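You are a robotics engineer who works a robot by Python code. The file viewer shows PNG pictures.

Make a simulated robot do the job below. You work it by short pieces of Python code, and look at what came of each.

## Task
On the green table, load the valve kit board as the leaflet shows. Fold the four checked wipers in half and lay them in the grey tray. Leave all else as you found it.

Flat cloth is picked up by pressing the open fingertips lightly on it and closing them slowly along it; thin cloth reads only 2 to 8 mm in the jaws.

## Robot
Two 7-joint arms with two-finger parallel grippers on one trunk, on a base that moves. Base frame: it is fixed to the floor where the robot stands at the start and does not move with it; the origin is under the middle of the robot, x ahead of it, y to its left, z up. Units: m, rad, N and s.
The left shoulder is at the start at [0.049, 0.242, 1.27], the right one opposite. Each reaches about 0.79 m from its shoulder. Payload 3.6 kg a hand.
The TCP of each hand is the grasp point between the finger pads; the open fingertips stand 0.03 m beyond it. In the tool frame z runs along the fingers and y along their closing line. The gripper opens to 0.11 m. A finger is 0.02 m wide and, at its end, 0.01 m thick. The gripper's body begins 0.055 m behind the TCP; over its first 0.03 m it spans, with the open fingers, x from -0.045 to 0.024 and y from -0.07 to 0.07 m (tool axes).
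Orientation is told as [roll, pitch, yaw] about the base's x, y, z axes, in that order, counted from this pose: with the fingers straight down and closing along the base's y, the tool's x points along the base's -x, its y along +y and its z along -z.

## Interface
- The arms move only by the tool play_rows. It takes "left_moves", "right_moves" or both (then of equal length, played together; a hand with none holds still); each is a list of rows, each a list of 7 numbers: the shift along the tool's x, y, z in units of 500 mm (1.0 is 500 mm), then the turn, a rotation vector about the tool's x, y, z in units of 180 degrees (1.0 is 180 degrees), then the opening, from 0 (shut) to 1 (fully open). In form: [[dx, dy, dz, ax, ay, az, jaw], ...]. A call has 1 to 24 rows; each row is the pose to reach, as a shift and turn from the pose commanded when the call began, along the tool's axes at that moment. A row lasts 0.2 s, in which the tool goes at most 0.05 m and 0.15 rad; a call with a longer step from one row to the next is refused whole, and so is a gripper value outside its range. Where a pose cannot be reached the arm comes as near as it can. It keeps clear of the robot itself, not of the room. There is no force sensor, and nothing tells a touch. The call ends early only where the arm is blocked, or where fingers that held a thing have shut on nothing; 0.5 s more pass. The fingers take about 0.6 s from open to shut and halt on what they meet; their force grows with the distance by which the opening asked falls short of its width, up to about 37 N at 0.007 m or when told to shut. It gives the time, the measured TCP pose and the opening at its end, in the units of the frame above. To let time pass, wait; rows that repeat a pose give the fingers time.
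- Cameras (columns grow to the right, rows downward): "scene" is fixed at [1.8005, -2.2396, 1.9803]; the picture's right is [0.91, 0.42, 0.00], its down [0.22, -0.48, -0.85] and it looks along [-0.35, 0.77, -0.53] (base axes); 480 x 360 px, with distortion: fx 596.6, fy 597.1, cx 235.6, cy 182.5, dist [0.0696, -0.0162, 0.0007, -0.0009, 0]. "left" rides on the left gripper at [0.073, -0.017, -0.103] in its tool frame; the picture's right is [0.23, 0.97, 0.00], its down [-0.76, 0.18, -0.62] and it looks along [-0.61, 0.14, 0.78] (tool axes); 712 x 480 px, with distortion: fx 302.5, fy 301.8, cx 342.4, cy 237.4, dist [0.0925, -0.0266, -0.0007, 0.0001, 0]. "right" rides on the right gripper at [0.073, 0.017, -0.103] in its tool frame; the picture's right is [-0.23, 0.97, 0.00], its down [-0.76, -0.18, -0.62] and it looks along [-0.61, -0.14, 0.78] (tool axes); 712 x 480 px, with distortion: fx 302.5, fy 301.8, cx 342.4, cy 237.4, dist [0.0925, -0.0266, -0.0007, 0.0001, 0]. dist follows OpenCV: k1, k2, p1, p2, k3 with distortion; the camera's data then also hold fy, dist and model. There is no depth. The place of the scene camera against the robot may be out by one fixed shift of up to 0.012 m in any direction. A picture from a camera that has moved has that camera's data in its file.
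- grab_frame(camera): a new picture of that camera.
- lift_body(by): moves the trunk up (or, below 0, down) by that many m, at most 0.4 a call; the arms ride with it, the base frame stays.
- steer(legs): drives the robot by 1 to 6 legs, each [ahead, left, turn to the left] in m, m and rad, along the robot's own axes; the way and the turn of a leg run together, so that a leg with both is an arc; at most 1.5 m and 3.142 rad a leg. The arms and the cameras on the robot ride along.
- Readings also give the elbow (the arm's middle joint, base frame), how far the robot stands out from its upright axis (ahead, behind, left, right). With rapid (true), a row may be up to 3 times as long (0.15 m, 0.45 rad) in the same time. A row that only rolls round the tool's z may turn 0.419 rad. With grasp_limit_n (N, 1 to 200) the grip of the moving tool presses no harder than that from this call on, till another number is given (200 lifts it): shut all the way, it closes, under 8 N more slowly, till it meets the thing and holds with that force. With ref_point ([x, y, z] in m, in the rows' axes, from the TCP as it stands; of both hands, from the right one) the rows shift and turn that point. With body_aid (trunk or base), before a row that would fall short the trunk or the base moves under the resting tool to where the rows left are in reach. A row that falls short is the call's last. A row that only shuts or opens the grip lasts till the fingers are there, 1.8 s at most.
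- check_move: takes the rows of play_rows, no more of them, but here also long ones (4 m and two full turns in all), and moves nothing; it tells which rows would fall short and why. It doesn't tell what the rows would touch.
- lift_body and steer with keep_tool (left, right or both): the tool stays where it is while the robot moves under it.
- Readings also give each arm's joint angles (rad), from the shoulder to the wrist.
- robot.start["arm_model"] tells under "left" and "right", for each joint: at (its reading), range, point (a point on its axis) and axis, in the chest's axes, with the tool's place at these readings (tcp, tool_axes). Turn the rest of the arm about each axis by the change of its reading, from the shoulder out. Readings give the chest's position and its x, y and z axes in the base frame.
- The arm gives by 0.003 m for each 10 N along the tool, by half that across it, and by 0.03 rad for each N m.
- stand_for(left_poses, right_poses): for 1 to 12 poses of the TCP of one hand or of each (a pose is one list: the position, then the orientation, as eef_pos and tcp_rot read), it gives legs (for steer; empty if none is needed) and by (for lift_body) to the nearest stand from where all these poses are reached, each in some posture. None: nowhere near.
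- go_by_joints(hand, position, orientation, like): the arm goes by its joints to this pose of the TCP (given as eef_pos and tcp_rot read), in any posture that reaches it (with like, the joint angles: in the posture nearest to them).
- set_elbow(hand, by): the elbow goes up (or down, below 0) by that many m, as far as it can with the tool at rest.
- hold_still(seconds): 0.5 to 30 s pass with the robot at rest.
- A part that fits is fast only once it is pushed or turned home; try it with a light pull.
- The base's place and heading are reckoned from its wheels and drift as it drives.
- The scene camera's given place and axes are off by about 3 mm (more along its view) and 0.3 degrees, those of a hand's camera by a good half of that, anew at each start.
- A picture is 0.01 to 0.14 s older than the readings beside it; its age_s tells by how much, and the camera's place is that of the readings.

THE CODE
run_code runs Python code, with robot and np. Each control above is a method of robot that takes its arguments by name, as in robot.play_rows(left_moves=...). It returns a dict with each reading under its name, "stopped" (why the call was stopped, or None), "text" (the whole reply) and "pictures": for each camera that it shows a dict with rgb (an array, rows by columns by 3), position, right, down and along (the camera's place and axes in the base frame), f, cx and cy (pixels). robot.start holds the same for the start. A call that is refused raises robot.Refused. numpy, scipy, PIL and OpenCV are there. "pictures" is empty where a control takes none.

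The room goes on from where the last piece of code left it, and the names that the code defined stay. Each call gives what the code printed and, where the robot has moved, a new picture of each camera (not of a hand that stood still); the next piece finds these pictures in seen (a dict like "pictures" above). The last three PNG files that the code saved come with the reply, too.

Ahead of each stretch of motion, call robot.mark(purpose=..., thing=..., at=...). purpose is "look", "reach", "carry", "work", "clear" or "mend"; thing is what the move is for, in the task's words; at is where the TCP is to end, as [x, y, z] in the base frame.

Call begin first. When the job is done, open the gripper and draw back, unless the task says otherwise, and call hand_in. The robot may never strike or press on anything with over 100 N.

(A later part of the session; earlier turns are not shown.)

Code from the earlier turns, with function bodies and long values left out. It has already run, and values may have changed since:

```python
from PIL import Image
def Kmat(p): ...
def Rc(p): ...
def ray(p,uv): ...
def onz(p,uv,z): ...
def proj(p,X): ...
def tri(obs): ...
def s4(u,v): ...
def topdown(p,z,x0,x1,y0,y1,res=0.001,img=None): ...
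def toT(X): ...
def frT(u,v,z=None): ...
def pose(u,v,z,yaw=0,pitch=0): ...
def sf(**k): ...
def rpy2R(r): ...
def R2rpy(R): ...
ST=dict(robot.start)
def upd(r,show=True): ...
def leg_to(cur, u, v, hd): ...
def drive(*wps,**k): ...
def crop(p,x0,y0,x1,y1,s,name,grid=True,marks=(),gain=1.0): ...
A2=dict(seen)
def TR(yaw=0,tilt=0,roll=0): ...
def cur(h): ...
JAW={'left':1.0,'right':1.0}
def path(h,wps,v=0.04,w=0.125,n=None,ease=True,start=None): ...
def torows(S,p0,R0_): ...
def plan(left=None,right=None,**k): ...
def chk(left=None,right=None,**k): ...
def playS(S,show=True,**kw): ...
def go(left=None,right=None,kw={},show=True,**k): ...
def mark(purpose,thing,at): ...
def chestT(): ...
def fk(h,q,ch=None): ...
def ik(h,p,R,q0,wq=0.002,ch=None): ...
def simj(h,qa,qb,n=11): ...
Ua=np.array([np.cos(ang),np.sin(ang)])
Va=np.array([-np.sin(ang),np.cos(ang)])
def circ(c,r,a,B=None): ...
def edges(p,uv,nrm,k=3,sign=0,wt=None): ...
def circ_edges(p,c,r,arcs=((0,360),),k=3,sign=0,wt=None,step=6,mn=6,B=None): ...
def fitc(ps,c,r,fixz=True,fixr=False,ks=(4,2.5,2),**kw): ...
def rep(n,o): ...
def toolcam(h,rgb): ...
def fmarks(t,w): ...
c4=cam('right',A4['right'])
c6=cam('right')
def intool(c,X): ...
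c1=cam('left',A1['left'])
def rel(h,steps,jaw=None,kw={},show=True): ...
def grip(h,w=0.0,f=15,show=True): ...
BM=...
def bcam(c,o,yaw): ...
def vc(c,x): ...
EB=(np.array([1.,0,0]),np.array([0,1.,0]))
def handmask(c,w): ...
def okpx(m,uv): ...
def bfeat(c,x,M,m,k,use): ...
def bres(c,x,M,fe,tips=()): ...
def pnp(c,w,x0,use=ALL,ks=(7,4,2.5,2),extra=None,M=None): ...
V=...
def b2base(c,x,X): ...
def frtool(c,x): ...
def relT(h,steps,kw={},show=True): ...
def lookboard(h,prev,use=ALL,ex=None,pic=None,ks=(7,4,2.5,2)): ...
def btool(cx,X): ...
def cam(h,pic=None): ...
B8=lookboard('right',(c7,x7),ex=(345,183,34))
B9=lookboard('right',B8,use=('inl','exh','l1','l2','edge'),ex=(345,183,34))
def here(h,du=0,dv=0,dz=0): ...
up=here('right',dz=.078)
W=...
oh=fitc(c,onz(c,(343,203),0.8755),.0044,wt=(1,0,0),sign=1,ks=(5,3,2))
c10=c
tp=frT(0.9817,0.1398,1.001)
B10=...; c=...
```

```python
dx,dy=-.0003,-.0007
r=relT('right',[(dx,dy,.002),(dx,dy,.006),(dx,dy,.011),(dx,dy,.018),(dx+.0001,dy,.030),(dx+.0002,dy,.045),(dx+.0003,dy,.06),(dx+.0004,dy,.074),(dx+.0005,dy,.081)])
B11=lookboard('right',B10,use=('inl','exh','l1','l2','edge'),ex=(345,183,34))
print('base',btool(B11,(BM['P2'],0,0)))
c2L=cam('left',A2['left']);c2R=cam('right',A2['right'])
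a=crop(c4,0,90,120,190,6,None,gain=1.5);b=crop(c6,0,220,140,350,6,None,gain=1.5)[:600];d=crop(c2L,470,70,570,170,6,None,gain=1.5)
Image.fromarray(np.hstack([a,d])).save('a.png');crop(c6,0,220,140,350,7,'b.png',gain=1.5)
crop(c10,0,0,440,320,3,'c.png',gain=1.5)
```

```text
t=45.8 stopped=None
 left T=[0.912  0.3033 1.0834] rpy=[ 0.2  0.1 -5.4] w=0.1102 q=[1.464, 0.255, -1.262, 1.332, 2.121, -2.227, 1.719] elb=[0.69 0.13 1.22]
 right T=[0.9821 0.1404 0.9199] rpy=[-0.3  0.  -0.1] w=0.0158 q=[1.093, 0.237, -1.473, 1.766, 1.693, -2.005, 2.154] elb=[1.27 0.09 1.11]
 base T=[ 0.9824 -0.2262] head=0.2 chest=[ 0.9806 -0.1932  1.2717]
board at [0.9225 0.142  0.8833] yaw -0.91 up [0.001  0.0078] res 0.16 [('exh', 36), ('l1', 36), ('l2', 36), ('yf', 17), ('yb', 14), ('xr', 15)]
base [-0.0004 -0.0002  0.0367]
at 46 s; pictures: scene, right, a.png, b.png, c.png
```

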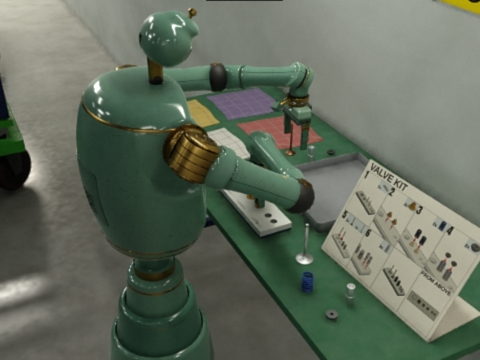

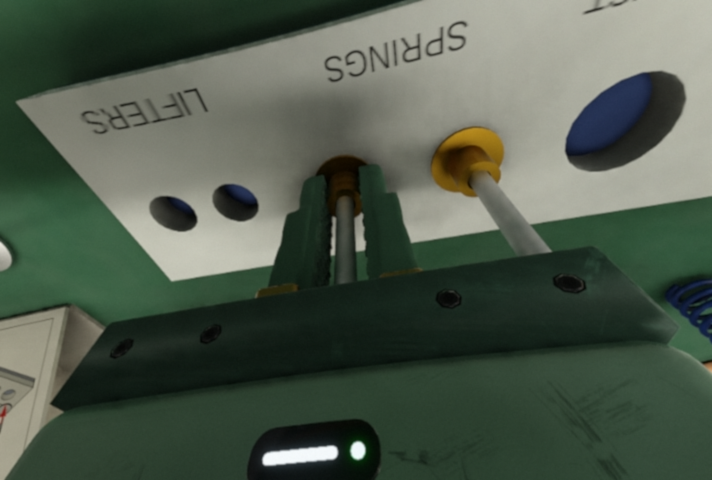

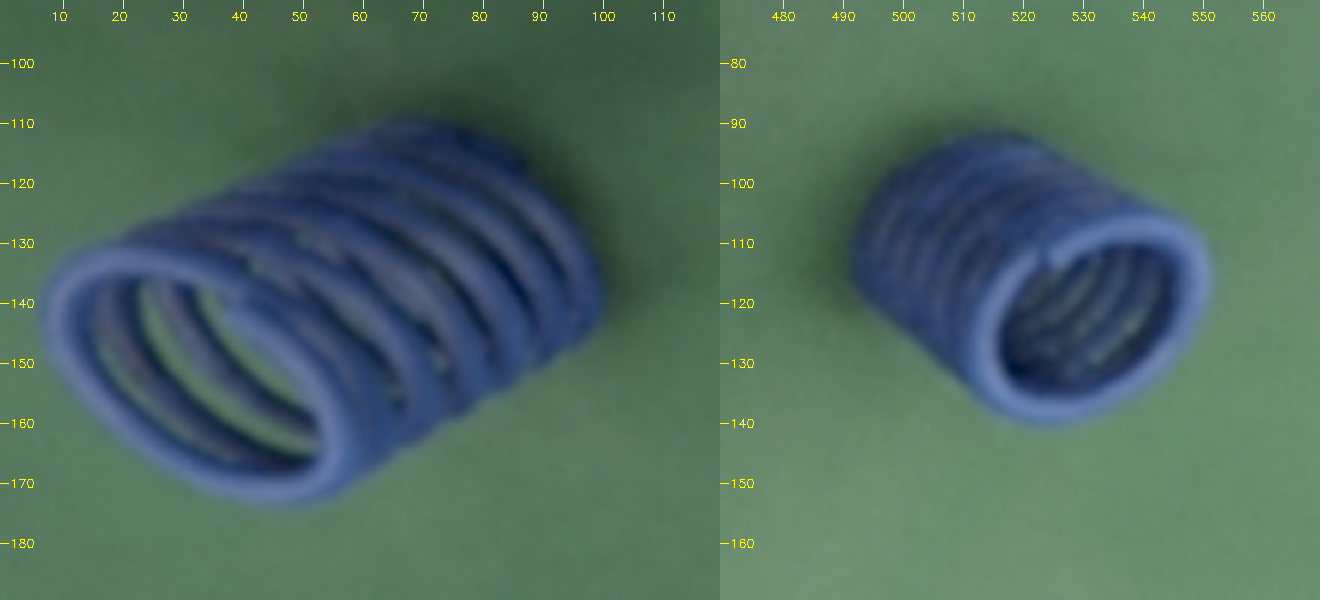

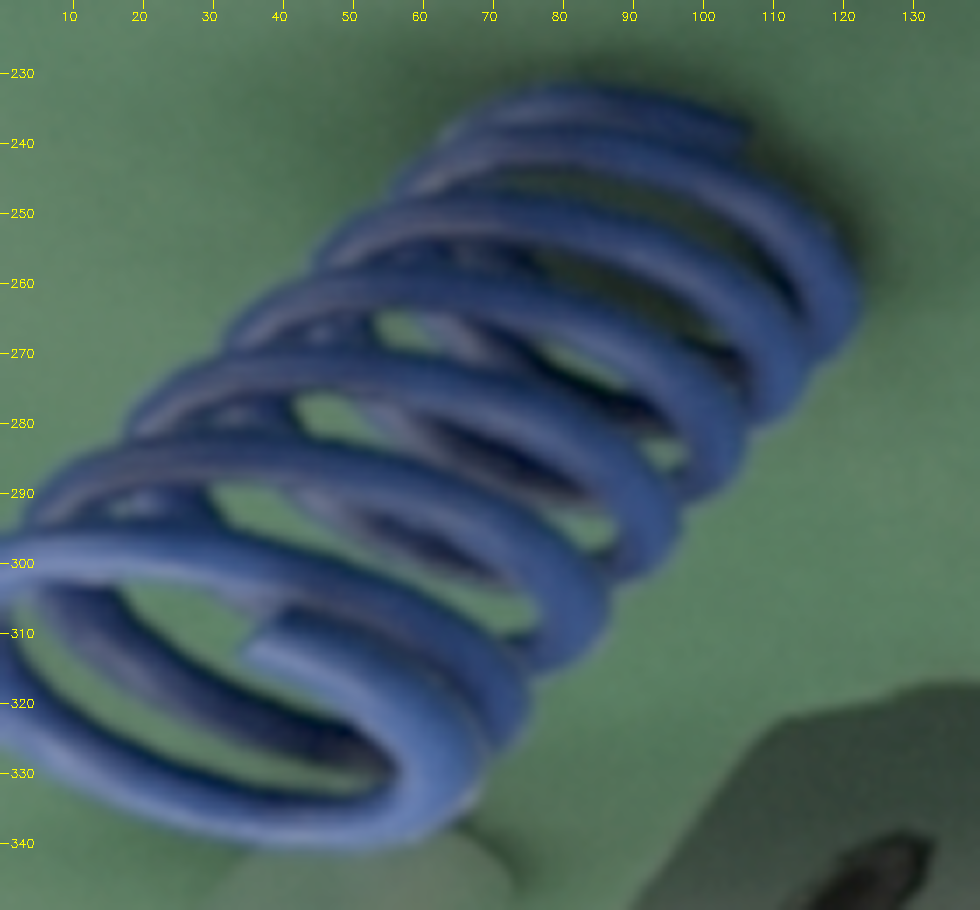

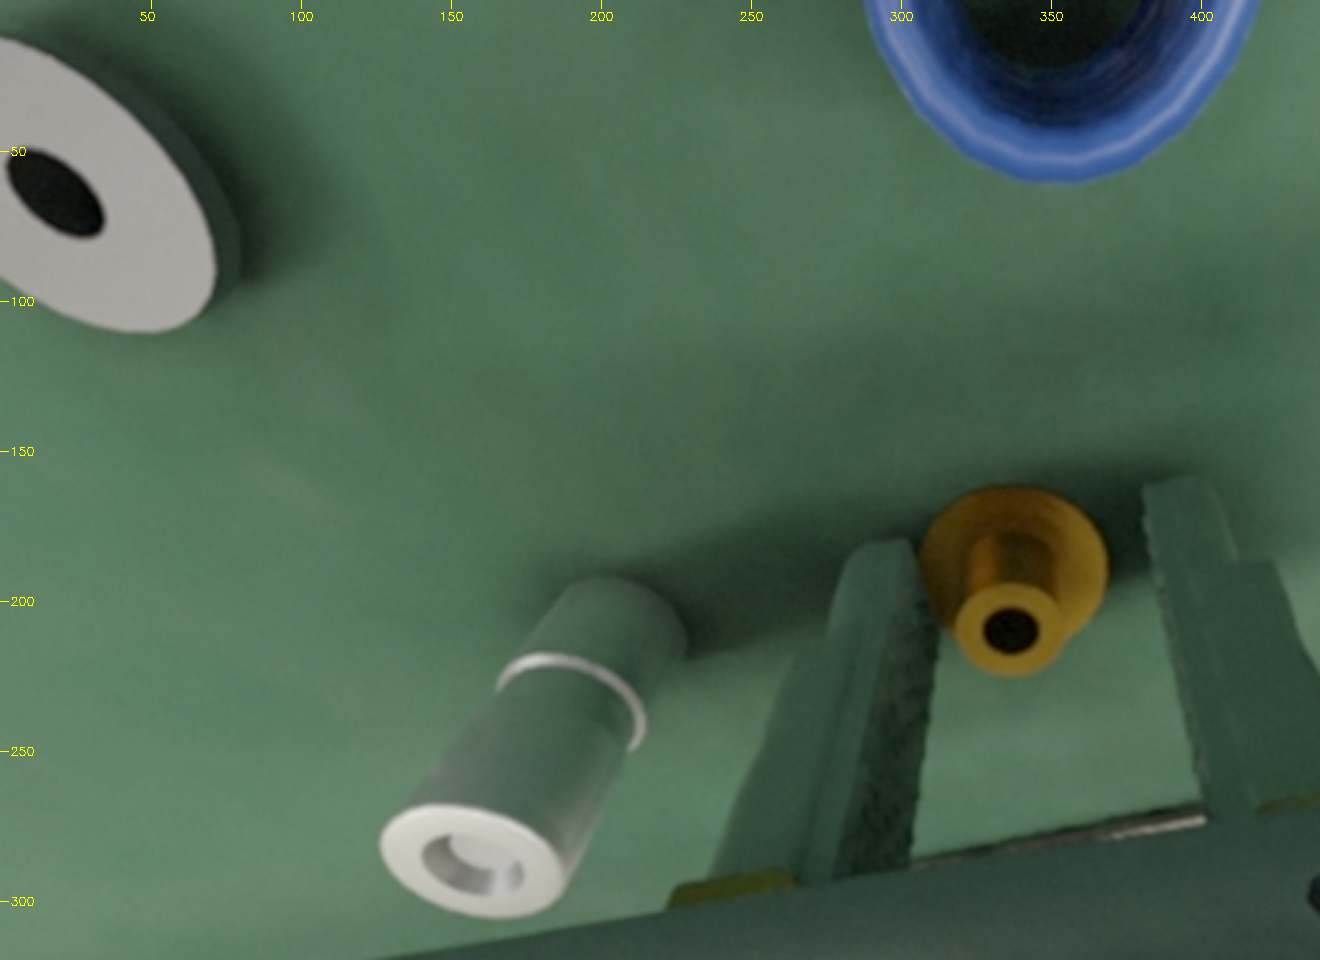

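```python
BL=(-1,-.3,1.3)
for z in (.905,.91,.915):
    print('z',z)
    for n,c_,uv in(('c4',c4,(33.5,151)),('c2R',c2R,(536,122)),('c10',c10,(353,-5)),('c2L',c2L,(530,122)),('c1',c1,(449,282))):
        try:
            o=fitc(c_,onz(c_,uv,z),.0155,wt=BL,sign=-1,ks=(5,3,2),arcs=((20,160),) if n=='c10' else ((0,360),),fixr=n=='c10');rep(n,o)
        except Exception as e: print(n,'x')
print('springB base',toT(onz(c4,(76,130),.858)),'springA base',toT(onz(c2L,(511,108),.857)))
o=fitc(c10,onz(c10,(157,287),.905),.011,sign=-1,ks=(5,3,2));rep('lifter c10',o);u1=proj(c10,o[0])
o=fitc(c2R,onz(c2R,(436,210),.905),.011,sign=-1,ks=(4,3,2));rep('lifter c2R',o);u2=proj(c2R,o[0])
X,e=tri([(c10,u1),(c2R,u2),(c4,(10,260))]);print(toT(X),e)
print('lifter base',toT(onz(c10,(207,207),.856)))
for z in(.864,.868):
    o=fitc(c10,onz(c10,(18,64),z),.0045,sign=1,ks=(5,3,2));rep('ret hole c10',o)
    o=fitc(c10,o[0],.015,sign=-1,ks=(8,5,3,2),arcs=((60,270),));rep('ret c10',o)
    o=fitc(c2R,onz(c2R,(401,138),z),.015,sign=-1,ks=(5,3,2));rep('ret c2R',o)
for n,uv,z in(('retA',(423,290),.867),('lifterA',(448,268),.905),('valveCu',(511,220),.859)): print(n,toT(onz(c2L,uv,z)))
```

```text
z 0.905
c4 [1.3519 0.0835 0.905 ] d=33.6 res 0.26 [44]
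c2R [1.3556 0.0845 0.905 ] d=31.7 res 0.23 [48]
c10 [1.3544 0.0846 0.905 ] d=31.0 res 0.14 [24]
c2L [0.7437 0.3029 0.905 ] d=31.3 res 0.21 [58]
c1 [0.7415 0.3023 0.905 ] d=32.1 res 0.31 [60]
z 0.91
c4 [1.3465 0.0825 0.91  ] d=32.8 res 0.25 [44]
c2R [1.3581 0.0822 0.91  ] d=31.2 res 0.23 [48]
c10 x
c2L [0.7469 0.3016 0.91  ] d=30.7 res 0.21 [58]
c1 [0.7447 0.2974 0.91  ] d=31.5 res 0.31 [60]
z 0.915
c4 [1.3431 0.0808 0.915 ] d=28.6 res 0.13 [48]
c2R [1.3606 0.08   0.915 ] d=30.7 res 0.23 [48]
c10 x
c2L [0.7501 0.3004 0.915 ] d=30.2 res 0.21 [58]
c1 [0.748  0.2924 0.915 ] d=31.0 res 0.31 [60]
springB base [1.3568 0.0819 0.858 ] springA base [0.7403 0.3031 0.857 ]
lifter c10 [1.4557 0.1651 0.905 ] d=23.5 res 0.20 [60]
lifter c2R [1.4462 0.1634 0.905 ] d=22.0 res 0.06 [60]
[1.4475 0.1588 0.9108] [0.0013, 0.0005, 0.0016]
lifter base [1.4477 0.1576 0.856 ]
ret hole c10 [1.4766 0.0835 0.864 ] d=9.5 res 0.06 [60]
ret c10 [1.4764 0.0836 0.864 ] d=31.4 res 0.07 [35]
ret c2R [1.473  0.0861 0.864 ] d=30.9 res 0.04 [60]
ret hole c10 [1.473  0.0836 0.868 ] d=9.2 res 0.06 [60]
ret c10 [1.4728 0.0836 0.868 ] d=30.5 res 0.07 [35]
ret c2R [1.4733 0.0845 0.868 ] d=30.5 res 0.04 [60]
retA [0.7502 0.5684 0.867 ]
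lifterA [0.7519 0.4838 0.905 ]
valveCu [0.6753 0.4318 0.859 ]
at 46 s; pictures: none, as the robot has not moved
```

```python
for z in (.89,.90): print('tray rim',toT(onz(c2L,(452,64),z)),toT(onz(c2L,(378,285),z)),toT(onz(c2L,(10,10),z)))
mark('clear','spring seat',here('right',dz=.08))
r=grip('right',0.034,15,show=False)
tr=frT(1.3545,0.0835,0.913);tl=frT(0.7435,0.302,0.913)
WR=[(here('right',dz=.08),TR(0,0),0.04,0.035),(frT(1.10,0.11,1.035),None,0.055),(frT(1.29,0.0835,1.03),None,None),(frT(1.3545,0.0835,0.97),None,None),(tr,None,None,0.022)]
WL=[(frT(0.77,0.302,1.03),TR(0,0),0.06),(frT(0.7435,0.302,0.97),None,0.055),(tl,None,None,0.022)]
r=chk(left=WL,right=WR)
mark('reach','valve springs',tr)
r=go(left=WL,right=WR)
cR=cam('right');cL=cam('left')
for c in(cR,cL):
    o=fitc(c,frtool(c,(0,0,.006)),.0155,wt=BL,sign=-1,ks=(9,6,3,2),arcs=((20,160),),fixr=True);print(toT(o[0]),o[2],intool(c,o[0]))
    c['mk']=[o[3][0],proj(c,circ(o[0],.0155,np.arange(0,360,10))),proj(c,circ(o[0]-[0,0,.049],.0155,np.arange(180,360,10)))]
Image.fromarray(np.hstack([crop(c,260,110,430,290,5,None,gain=1.6,marks=c['mk']) for c in(cL,cR)])).save('a.png')
```

```text
tray rim [0.8238 0.2689 0.89  ] [0.8282 0.5426 0.89  ] [1.161  0.2835 0.89  ]
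tray rim [0.8271 0.2677 0.9   ] [0.8314 0.532  0.9   ] [1.1529 0.2818 0.9   ]
17 rows: every row is in reach
t=50.2 stopped=None
 left T=[0.7434 0.302  0.9126] rpy=[-0.1  0.1  0.1] w=0.0569 q=[1.045, 0.583, -1.117, 1.351, 1.667, -1.873, 1.251] elb=[0.59 0.06 1.13]
 right T=[1.3546 0.0825 0.9116] rpy=[ 0.1 -0.1  0.2] w=0.0540 q=[0.805, 1.428, -1.29, 2.168, 1.538, -1.396, 1.208] elb=[ 1.53 -0.12  1.22]
 base T=[ 0.9824 -0.2262] head=0.2 chest=[ 0.9808 -0.193   1.2722]
[1.3546 0.0862 0.9056] 0.16940261867701678 [-0.0037 -0.0008  0.006 ]
[0.7463 0.3026 0.9066] 0.2788035413167943 [-0.0002 -0.0029  0.006 ]
at 50 s; pictures: scene, right, left, a.png
```

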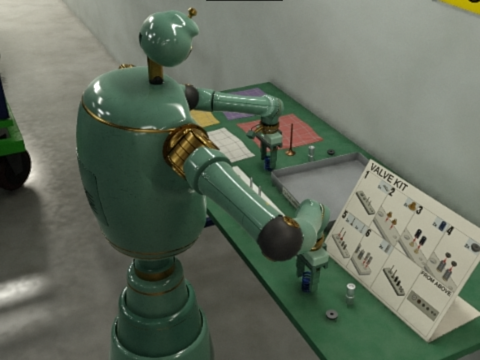

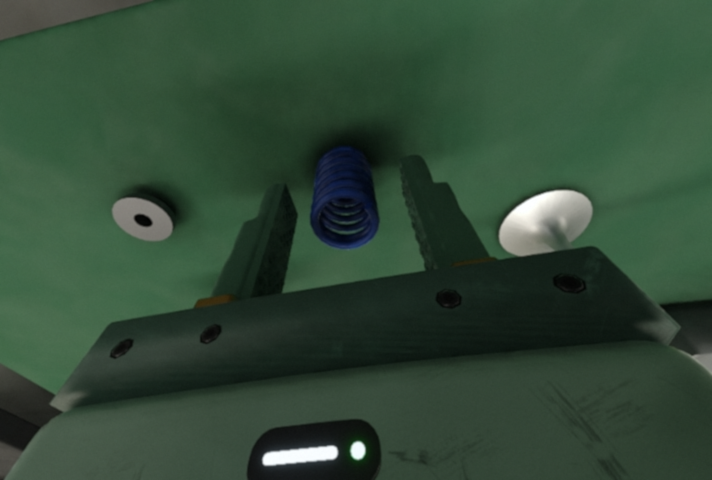

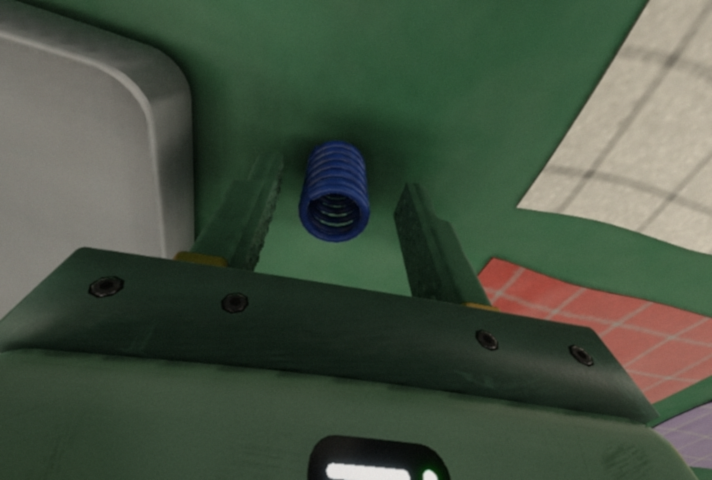

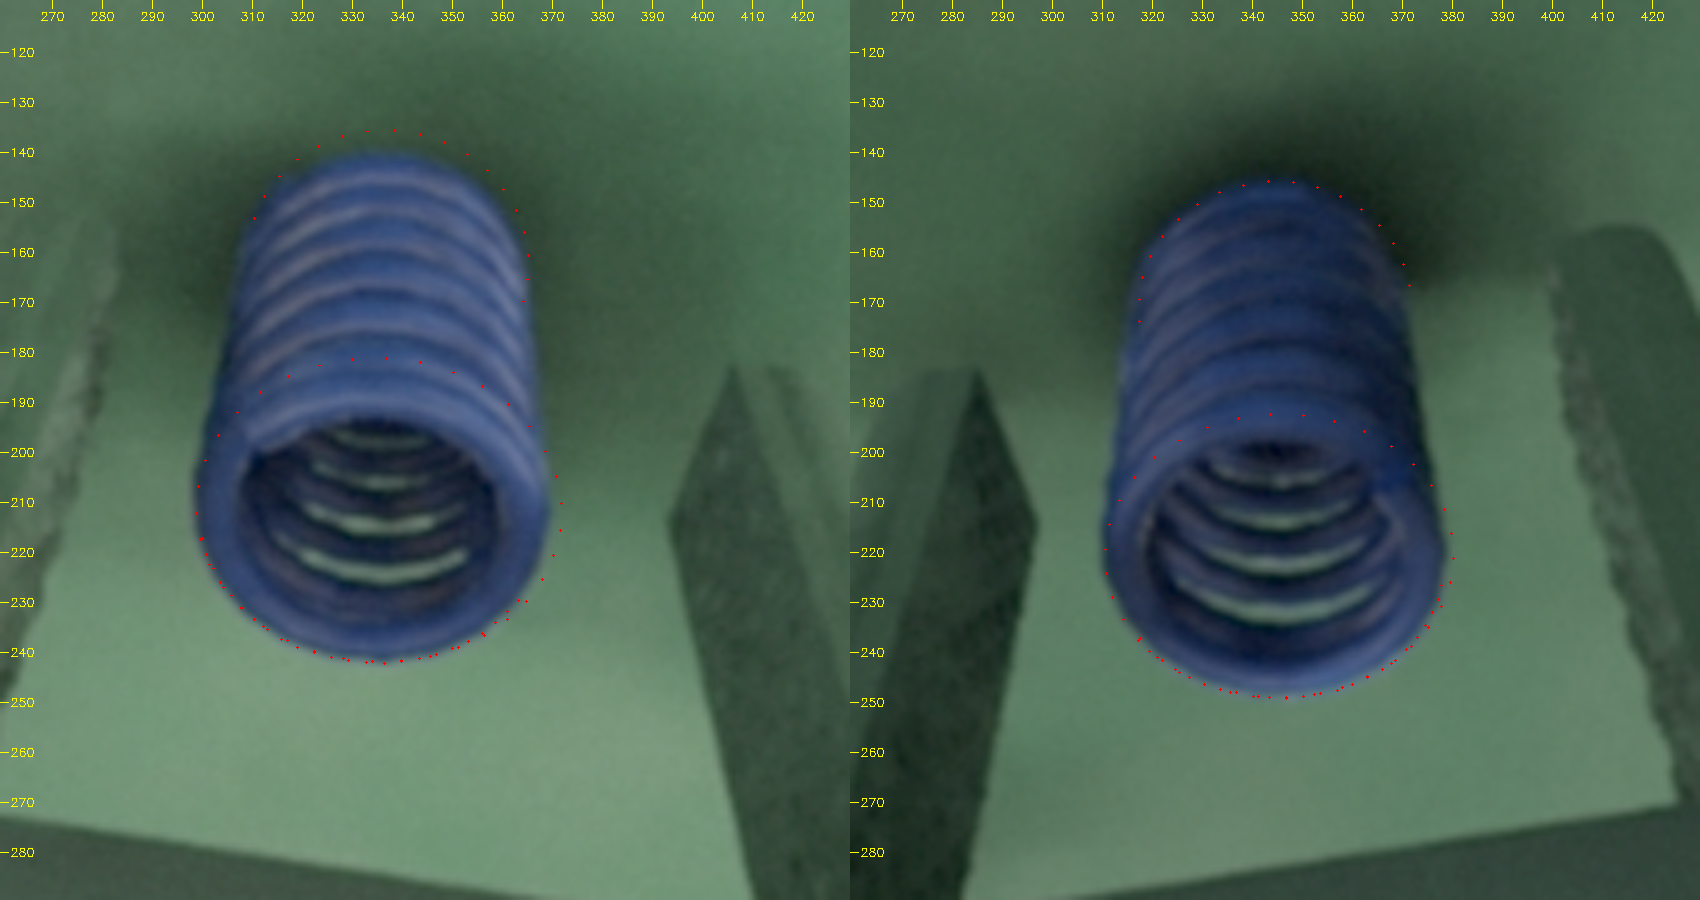

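```python
def rel2(L=None,R=None,kw={},show=True):
    a={}
    for h,steps in(('left',L),('right',R)):
        if not steps: continue
        rows=[]
        for s in steps:
            if len(s)>3 and s[3] is not None: JAW[h]=s[3]/0.11
            rows.append([float(x) for x in np.r_[np.array(s[:3])/0.5,0,0,0,JAW[h]]])
        a[h+'_moves']=rows
    r=upd(robot.play_rows(**a,**kw),show)
    if r['stopped']: print('STOPPED',r['text'])
    return r
cRs=cR;cLs=cL
r=rel2(L=[(-.001,-.003,0,.046),(-.001,-.003,0,0)],R=[(-.0035,-.001,0,.046),(-.0035,-.001,0,0)],kw=dict(grasp_limit_n=15))
if min(ST['left_gripper_width'],ST['right_gripper_width'])>0.02:
    tp=frT(0.9815,0.1400,1.024)
    mark('carry','valve spring',frT(0.9815,0.14,0.942))
    r=go(right=[(here('right',dz=.05),TR(0,0),None,0.03),(frT(1.29,0.08,1.04),None,None),(frT(1.12,0.11,1.05),None,None),(frT(1.0,0.138,1.034),None,None),(tp,None,None,0.025)],
         left=[(here('left',dz=.06),TR(0,0),None),(frT(0.765,0.26,1.03),None,None)])
    B12=lookboard('right',B10,ex=(345,190,50),use=('inl','exh','l1','l2','edge'));c=B12[0]
    print('tip',btool(B12,(BM['P2'],0,BM['hp'])),'base',btool(B12,(BM['P2'],0,0)))
    cL=cam('left')
    for c in(c,cL):
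        mk=[proj(c,circ(frtool(c,(0,0,.007)),.0152,np.arange(0,360,10))),proj(c,circ(frtool(c,(0,0,.054)),.0152,np.arange(180,360,10)))]
        c['im']=crop(c,260,100,430,280,5,None,gain=1.6,marks=mk)
    Image.fromarray(np.hstack([cL['im'],B12[0]['im']])).save('a.png')
```

```text
t=52.1 stopped=None
 left T=[0.7465 0.3027 0.9131] rpy=[-0.1  0.2  0.1] w=0.0302 q=[1.051, 0.574, -1.119, 1.346, 1.669, -1.876, 1.26] elb=[0.59 0.06 1.12]
 right T=[1.3553 0.086  0.9117] rpy=[0.1 0.  0.1] w=0.0306 q=[0.808, 1.419, -1.285, 2.155, 1.548, -1.405, 1.203] elb=[ 1.53 -0.12  1.22]
 base T=[ 0.9824 -0.2261] head=0.2 chest=[ 0.9808 -0.1929  1.2722]
t=55.5 stopped=None
 left T=[0.7652 0.2599 1.0294] rpy=[0.3 0.  0.1] w=0.0302 q=[1.271, 0.71, -1.203, 1.712, 2.032, -2.133, 1.662] elb=[0.55 0.07 1.19]
 right T=[0.9813 0.1408 1.025 ] rpy=[ 0.   0.1 -0.1] w=0.0306 q=[1.34, 0.244, -1.429, 1.894, 2.039, -2.135, 2.351] elb=[1.27 0.12 1.18]
 base T=[ 0.9824 -0.2262] head=0.2 chest=[ 0.9803 -0.1929  1.2721]
board at [0.9215 0.1415 0.8818] yaw -1.09 up [0.0005 0.0092] res 0.07 [('inl', 29), ('exh', 36), ('l1', 36), ('l2', 36), ('yf', 15), ('yb', 25), ('xr', 15)]
tip [-0.0005 -0.0002  0.0677] base [ 0.     -0.0003  0.1434]
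at 55 s; pictures: scene, right, left, a.png
```

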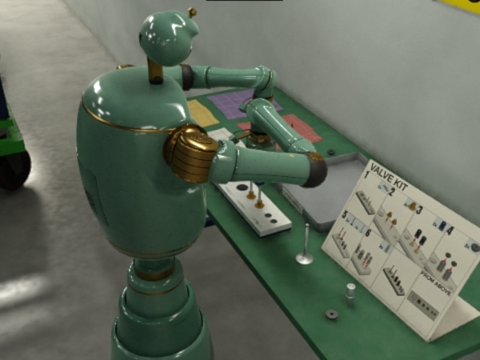

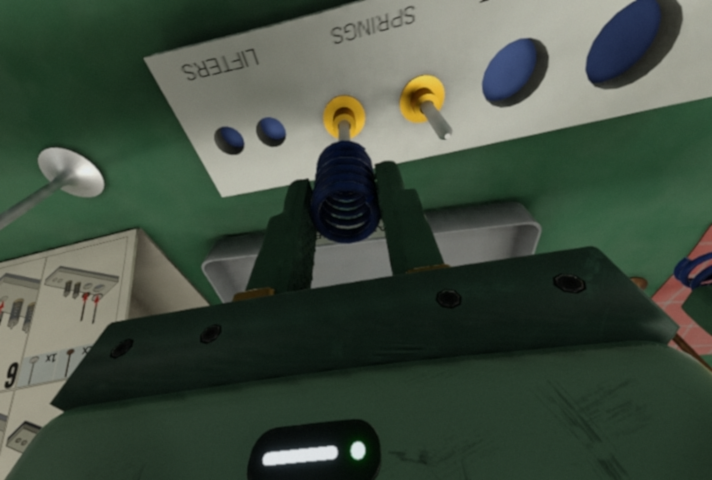

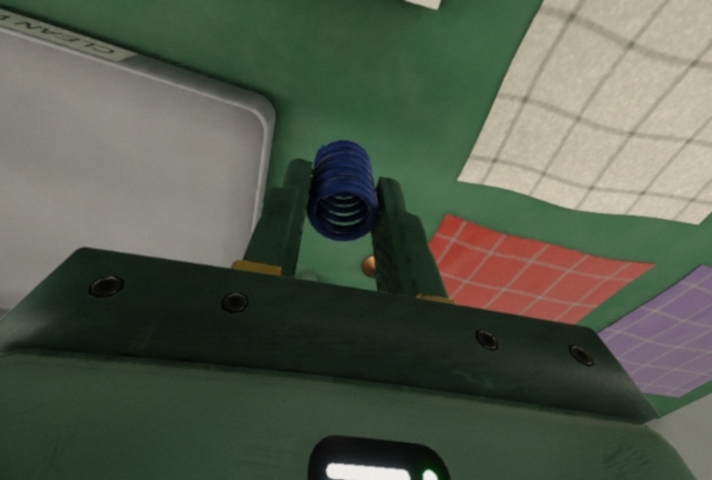

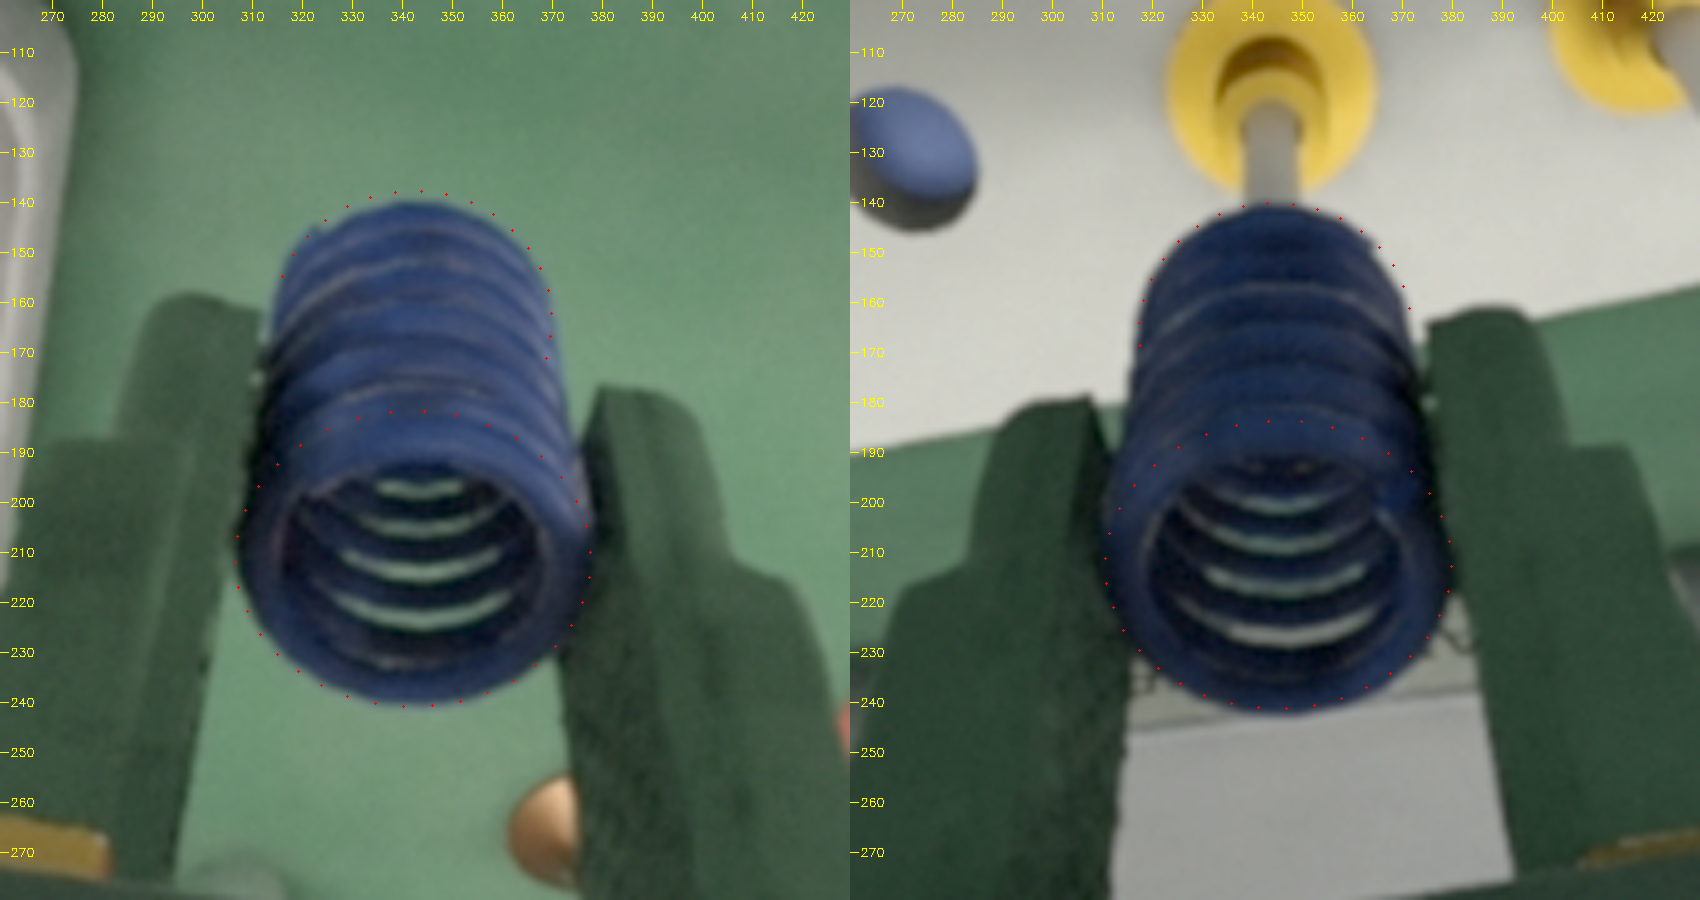

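```python
for z in(.866,.868,.87):
    o=fitc(cRs,onz(cRs,(143,220),z),.015,sign=-1,ks=(5,3,2),wt=(1,0,1));rep('ret',o)
    o=fitc(cRs,o[0],.0045,sign=1,ks=(3,2));rep('hole',o)
crop(cRs,100,170,200,260,10,'a.png',gain=1.8)
dx,dy=-.0002,-.0002
r=relT('right',[(dx,dy,.005),(dx,dy,.016),(dx,dy,.032),(dx+.0002,dy,.048),(dx+.0003,dy,.062),(dx+.0004,dy,.072),(dx+.0005,dy,.08),(dx+.0005,dy,.084)])
B13=lookboard('right',B12,use=('inl','exh','l1','l2','edge'),ex=(345,190,50))
print('base',btool(B13,(BM['P2'],0,0)))
```

```text
ret [1.4753 0.0859 0.866 ] d=31.2 res 0.09 [60]
hole [1.4754 0.0859 0.866 ] d=8.9 res 0.07 [60]
ret [1.4734 0.0849 0.868 ] d=30.7 res 0.09 [60]
hole [1.4735 0.0849 0.868 ] d=8.8 res 0.07 [60]
ret [1.4716 0.0838 0.87  ] d=30.3 res 0.09 [60]
hole [1.4717 0.0838 0.87  ] d=8.7 res 0.07 [60]
t=57.3 stopped=None
 left T=[0.7652 0.2601 1.0294] rpy=[0.3 0.  0.1] w=0.0302 q=[1.271, 0.71, -1.203, 1.712, 2.033, -2.133, 1.663] elb=[0.55 0.07 1.19]
 right T=[0.9814 0.1407 0.9416] rpy=[ 0.   0.1 -0.1] w=0.0306 q=[1.127, 0.241, -1.452, 1.803, 1.761, -2.051, 2.201] elb=[1.27 0.1  1.12]
 base T=[ 0.9824 -0.2261] head=0.2 chest=[ 0.9803 -0.1927  1.2717]
board at [0.9223 0.1417 0.8829] yaw -0.98 up [0.0004 0.0081] res 0.13 [('exh', 36), ('l1', 32), ('l2', 36), ('yf', 11), ('yb', 14), ('xr', 15)]
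base [ 0.0001 -0.0008  0.0588]
at 57 s; pictures: scene, right, a.png
```

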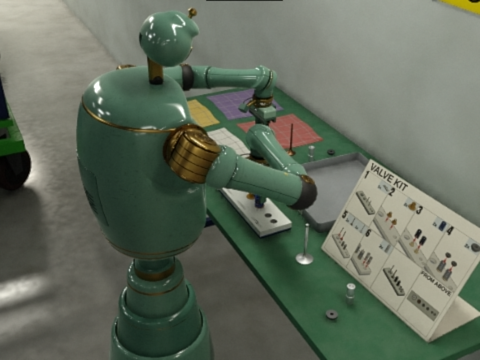

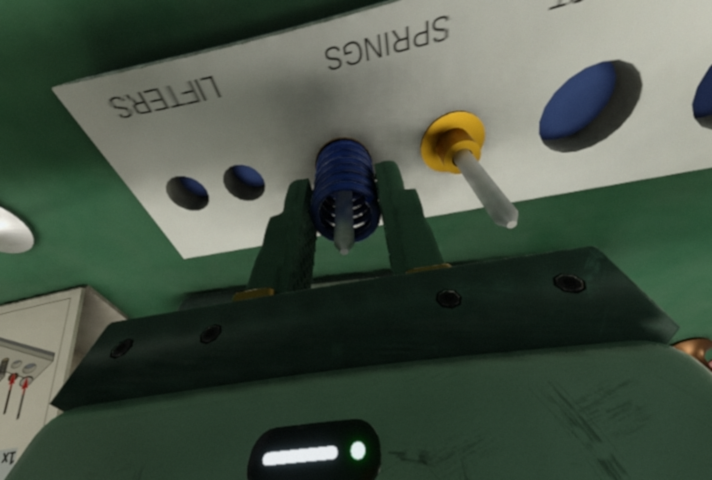

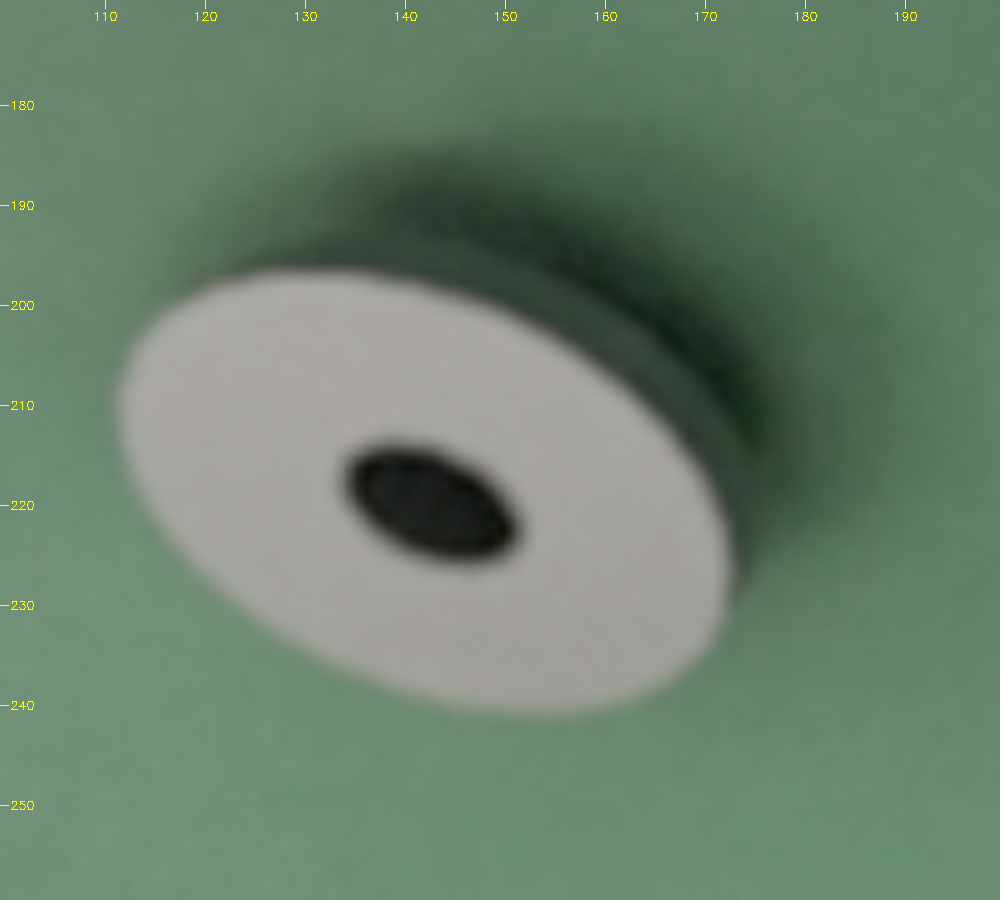

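```python
mark('clear','valve spring',here('right',dz=.07))
r=grip('right',0.042,15,show=False)
tr=frT(1.474,0.085,0.893);tl=frT(0.918,0.141,1.026)
WR=[(here('right',dz=.065),TR(0,0),None,0.03),(frT(1.10,0.11,1.035),None,0.05),(frT(1.32,0.085,1.025),None,None),(frT(1.474,0.085,0.94),None,None),(tr,None,None,0.02)]
WL=[(frT(0.84,0.19,1.035),TR(0,0),None),(tl,None,None)]
mark('carry','valve spring',frT(0.918,0.141,0.942))
r=go(left=WL,right=WR)
BL1=lookboard('left',(c1,V[0]['x']),ex=(342,190,50),use=('inl','exh','l1','l2','edge'),ks=(12,7,4,2.5,2))
print('tip',btool(BL1,(0,0,BM['hp'])),'base',btool(BL1,(0,0,0)))
cR=cam('right')
o=fitc(cR,onz(cR,(345,188),.868),.015,sign=-1,ks=(9,5,3,2),wt=(1,0,1));rep('ret',o);print(intool(cR,o[0]))
crop(BL1[0],0,0,712,280,2,'a.png',marks=[e for n,e,_ in BL1[0]['fe']])
```

```text
t=62.4 stopped=None
 left T=[0.9174 0.1401 1.0259] rpy=[-0.1  0.1 -0.3] w=0.0302 q=[1.34, 0.438, -1.419, 2.037, 2.049, -2.112, 2.274] elb=[0.63 0.11 1.18]
 right T=[1.4741 0.0846 0.8924] rpy=[ 0.1 -0.2  0.2] w=0.0500 q=[0.761, 1.557, -1.309, 1.862, 1.663, -1.136, 0.679] elb=[ 1.53 -0.15  1.25]
 base T=[ 0.9824 -0.2262] head=0.2 chest=[ 0.9808 -0.1929  1.2713]
board at [0.9182 0.1418 0.8834] yaw 0.12 up [0.0067 0.0013] res 0.09 [('inl', 36), ('exh', 36), ('l1', 36), ('l2', 36), ('yf', 22), ('yb', 24), ('xl', 15), ('xr', 9)]
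tip [-0.0015 -0.0013  0.0669] base [-0.0015 -0.0007  0.1427]
ret [1.4728 0.0862 0.868 ] d=30.9 res 0.10 [52]
[-0.0013  0.0009  0.0243]
at 62 s; pictures: scene, right, left, a.png
```

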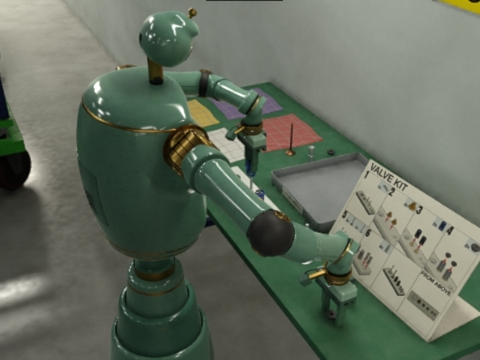

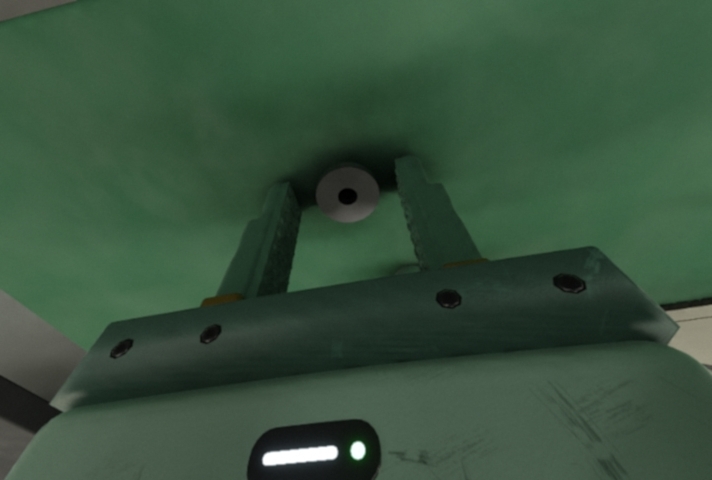

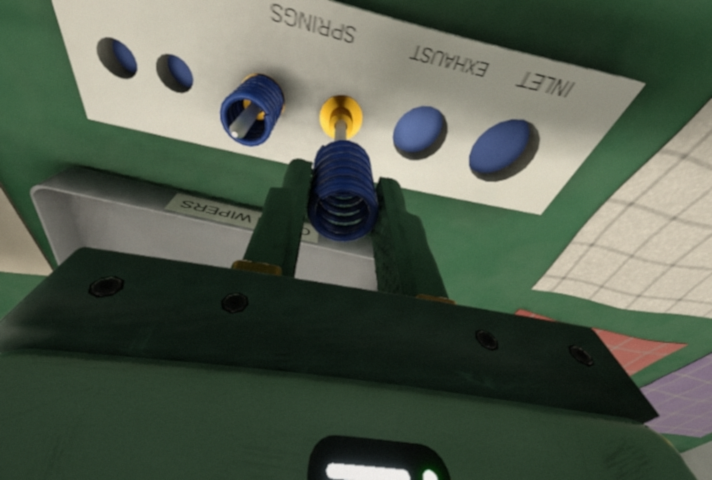

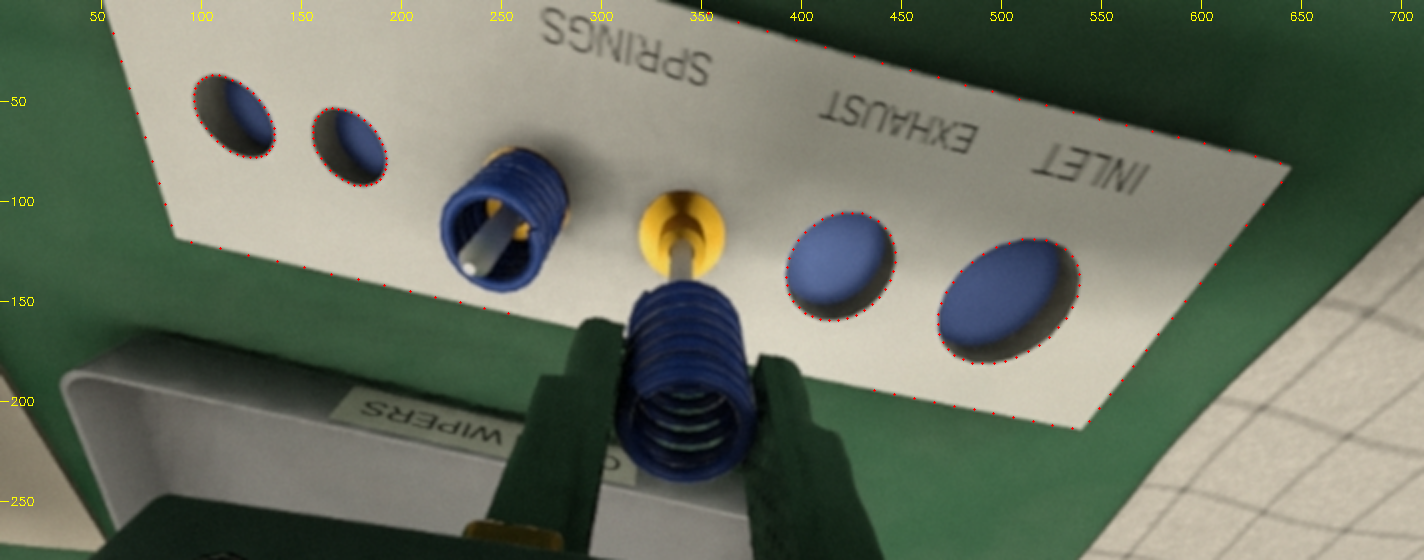

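```python
dx,dy=-.0008,-.001
L=[(dx,dy,z) for z in(.005,.016,.032,.048,.062,.072,.079,.083)]
R=[(-.001,.0009,0,.044),(-.001,.0009,0,.038)]+[(-.001,.0009,0,0)]*6
r=rel2(L=L,R=R,kw=dict(grasp_limit_n=15))
BL2=lookboard('left',BL1,ex=(342,190,50),use=('inl','exh','l1','l2','edge'))
print('base',btool(BL2,(0,0,0)))
cR=cam('right')
o=fitc(cR,frtool(cR,(0,0,.0235)),.0153,sign=-1,ks=(5,3,2),wt=(1,0,1),arcs=((30,150),(210,330)));rep('ret',o);print(intool(cR,o[0]))
o2=fitc(cR,o[0],.0044,sign=1,ks=(3,2));rep('hole',o2);print(intool(cR,o2[0]))
crop(cR,280,130,420,250,8,'a.png',gain=1.8,marks=[o[3][0],o2[3][0]])
```

```text
t=64.5 stopped=None
 left T=[0.9191 0.1407 0.9443] rpy=[-0.1 -0.2 -0.4] w=0.0302 q=[1.119, 0.426, -1.433, 1.944, 1.763, -2.03, 2.129] elb=[0.64 0.08 1.12]
 right T=[1.4734 0.0858 0.8928] rpy=[ 0.1 -0.1  0.1] w=0.0284 q=[0.761, 1.552, -1.306, 1.857, 1.667, -1.147, 0.682] elb=[ 1.53 -0.14  1.25]
 base T=[ 0.9824 -0.2262] head=0.2 chest=[ 0.9806 -0.1933  1.2718]
board at [0.9185 0.1419 0.8851] yaw 0.03 up [0.0076 0.0029] res 0.12 [('inl', 36), ('exh', 26), ('l1', 36), ('l2', 24), ('yf', 11), ('yb', 18), ('xl', 10)]
base [-0.0006  0.0008  0.0593]
ret [1.4729 0.0855 0.8694] d=30.5 res 0.07 [34]
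[ 0.0004 -0.0001  0.0235]
hole [1.4729 0.0855 0.8694] d=9.2 res 0.04 [60]
[ 0.0005 -0.0001  0.0235]
at 64 s; pictures: scene, right, left, a.png
```

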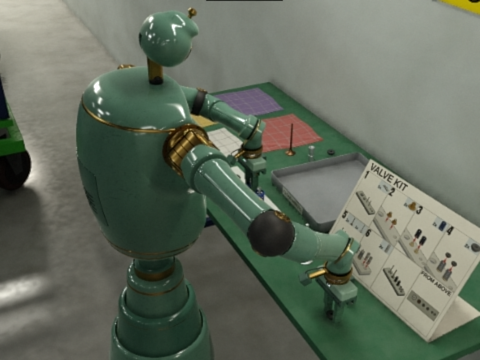

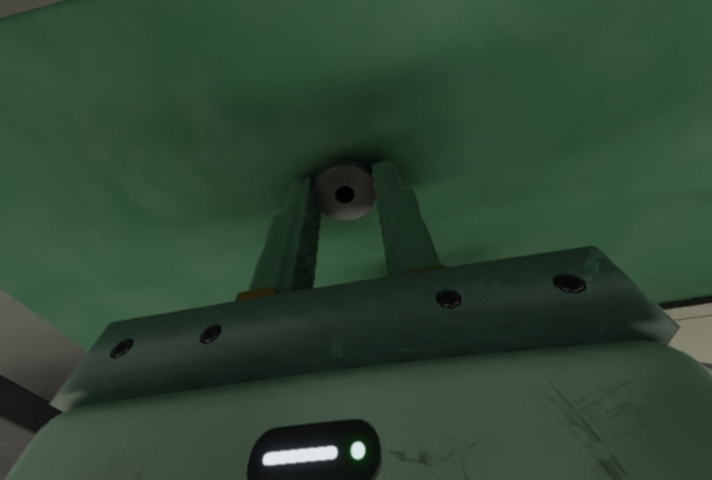

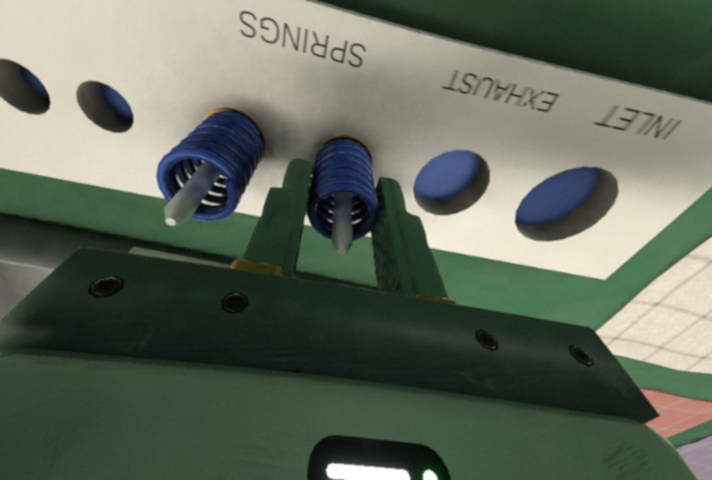

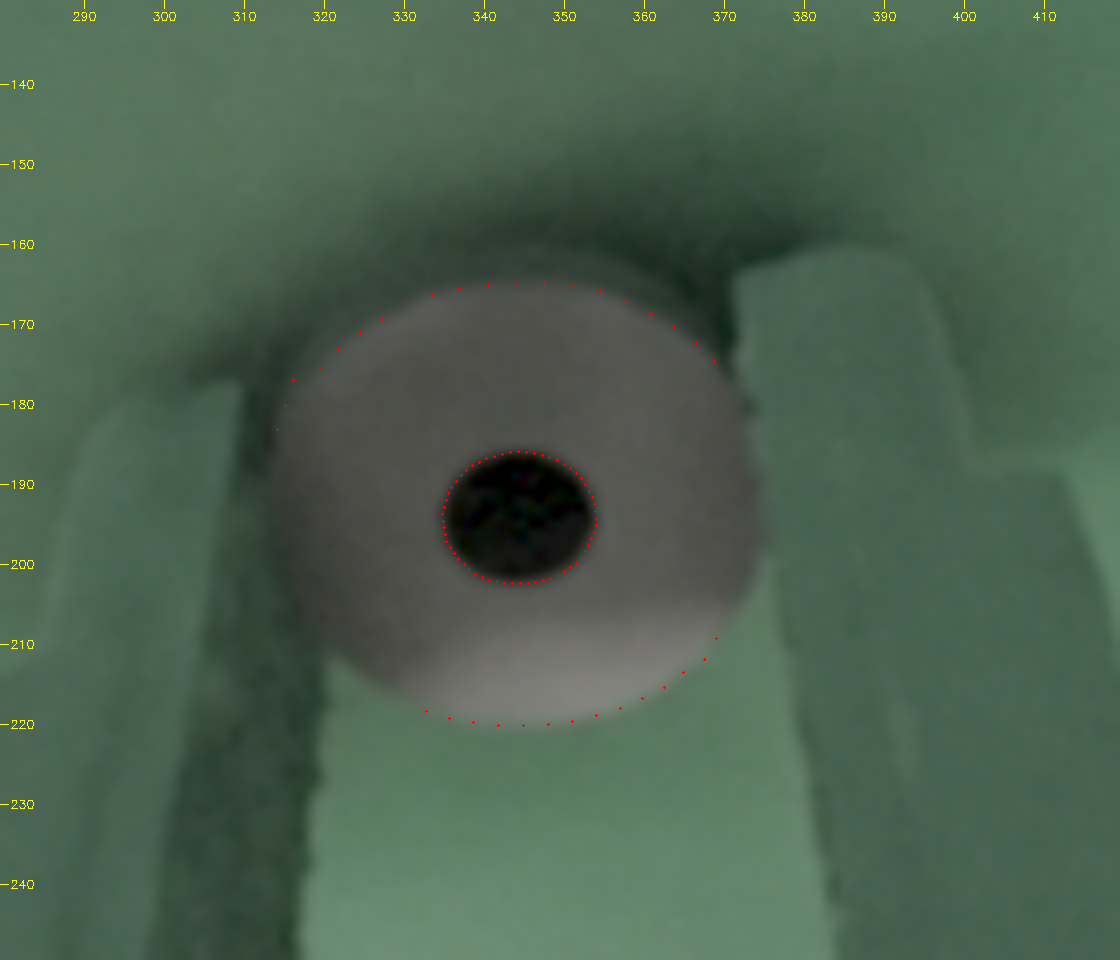

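```python
mark('clear','valve spring',here('left',dz=.07))
r=grip('left',0.040,15,show=False)
tr=frT(0.9816,0.1412,1.002)
WL=[(here('left',dz=.062),TR(0,0),None,0.016),(frT(0.80,0.2,1.05),TR(8,2),0.05),(frT(0.59,0.27,1.06),TR(24,6),0.055)]
WR=[(here('right',dz=.05),TR(0,0),None,0.03),(frT(1.33,0.085,1.035),None,None),(frT(1.12,0.11,1.04),None,None),(frT(1.0,0.139,1.014),None,None),(tr,None,None,0.025)]
r=chk(left=WL,right=WR)
mark('carry','spring retainer',frT(0.9816,0.141,0.97))
r=go(left=WL,right=WR)
UB=('inl','exh','l1','l2','edge')
B14=lookboard('right',B12,ex=(345,180,50),use=UB);c=B14[0]
print('tip',btool(B14,(BM['P2'],0,BM['hp'])),'base',btool(B14,(BM['P2'],0,0)))
o=fitc(c,frtool(c,(0,0,.0235)),.0153,sign=0,ks=(3,2),arcs=((30,150),),fixr=True,mn=3);rep('ret',o);print(intool(c,o[0]))
o2=fitc(c,o[0],.0044,sign=1,ks=(3,2),mn=2);rep('hole',o2);print(intool(c,o2[0]))
mk=[proj(c,[b2base(c,B14[1],X) for X in circ((BM[n],0,.054),.0152,np.arange(0,360,10),EB)]) for n in('P1','P2')]
crop(c,280,70,500,250,7,'a.png',gain=1.8,marks=[o[3][0],o2[3][0]]+mk)
```

```text
17 rows: every row is in reach
t=69.6 stopped=None
 left T=[0.5894 0.2687 1.0606] rpy=[-0.2 -6.  24.1] w=0.0544 q=[1.255, 1.072, -1.098, 1.663, 1.981, -2.012, 1.611] elb=[ 0.48 -0.01  1.22]
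 right T=[0.982  0.1419 1.0001] rpy=[ 0.1 -0.1 -0.2] w=0.0284 q=[1.246, 0.243, -1.408, 1.874, 1.958, -2.159, 2.325] elb=[1.27 0.11 1.15]
 base T=[ 0.9824 -0.2262] head=0.2 chest=[ 0.9803 -0.1928  1.2718]
board at [0.9218 0.1417 0.8819] yaw -1.06 up [-0.0008  0.0087] res 0.08 [('inl', 23), ('exh', 36), ('l1', 36), ('l2', 36), ('yf', 15), ('yb', 23), ('xr', 15)]
tip [0.0009 0.0002 0.0424] base [ 0.0016 -0.      0.1181]
ret [0.9812 0.1415 0.9766] d=30.6 res 0.33 [20]
[ 0.0006 -0.0001  0.0235]
Traceback (most recent call last):
  File "code39", line 14, in <module>
    o2=fitc(c,o[0],.0044,sign=1,ks=(3,2),mn=2);rep('hole',o2);print(intool(c,o2[0]))
  File "code15", line 30, in fitc
    E=[circ_edges(p,x[:3],x[3],k=k,**kw) for p in ps];D=[ray(p,e) for p,e in zip(ps,E)]
                                                         ~~~^^^^^
  File "code2", line 10, in ray
    n=cv2.undistortPointsIter(uv,Kmat(p),np.array(p['dist'],float),None,None,(3,50,1e-9)).reshape(-1,2)
      ~~~~~~~~~~~~~~~~~~~~~~~^^^^^^^^^^^^^^^^^^^^^^^^^^^^^^^^^^^^^^^^^^^^^^^^^^^^^^^^^^^^
cv2.error: OpenCV(4.12.0) /io/opencv/modules/calib3d/src/undistort.dispatch.cpp:347: error: (-215:Assertion failed) CV_IS_MAT(_src) && CV_IS_MAT(_dst) && (_src->rows == 1 || _src->cols == 1) && (_dst->rows == 1 || _dst->cols == 1) && _src->cols + _src->rows - 1 == _dst->rows + _dst->cols - 1 && (CV_MAT_TYPE(_src->type) == CV_32FC2 || CV_MAT_TYPE(_src->type) == CV_64FC2) && (CV_MAT_TYPE(_dst->type) == CV_32FC2 || CV_MAT_TYPE(_dst->type) == CV_64FC2) in function 'cvUndistortPointsInternal'
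at 70 s; pictures: scene, right, left
```

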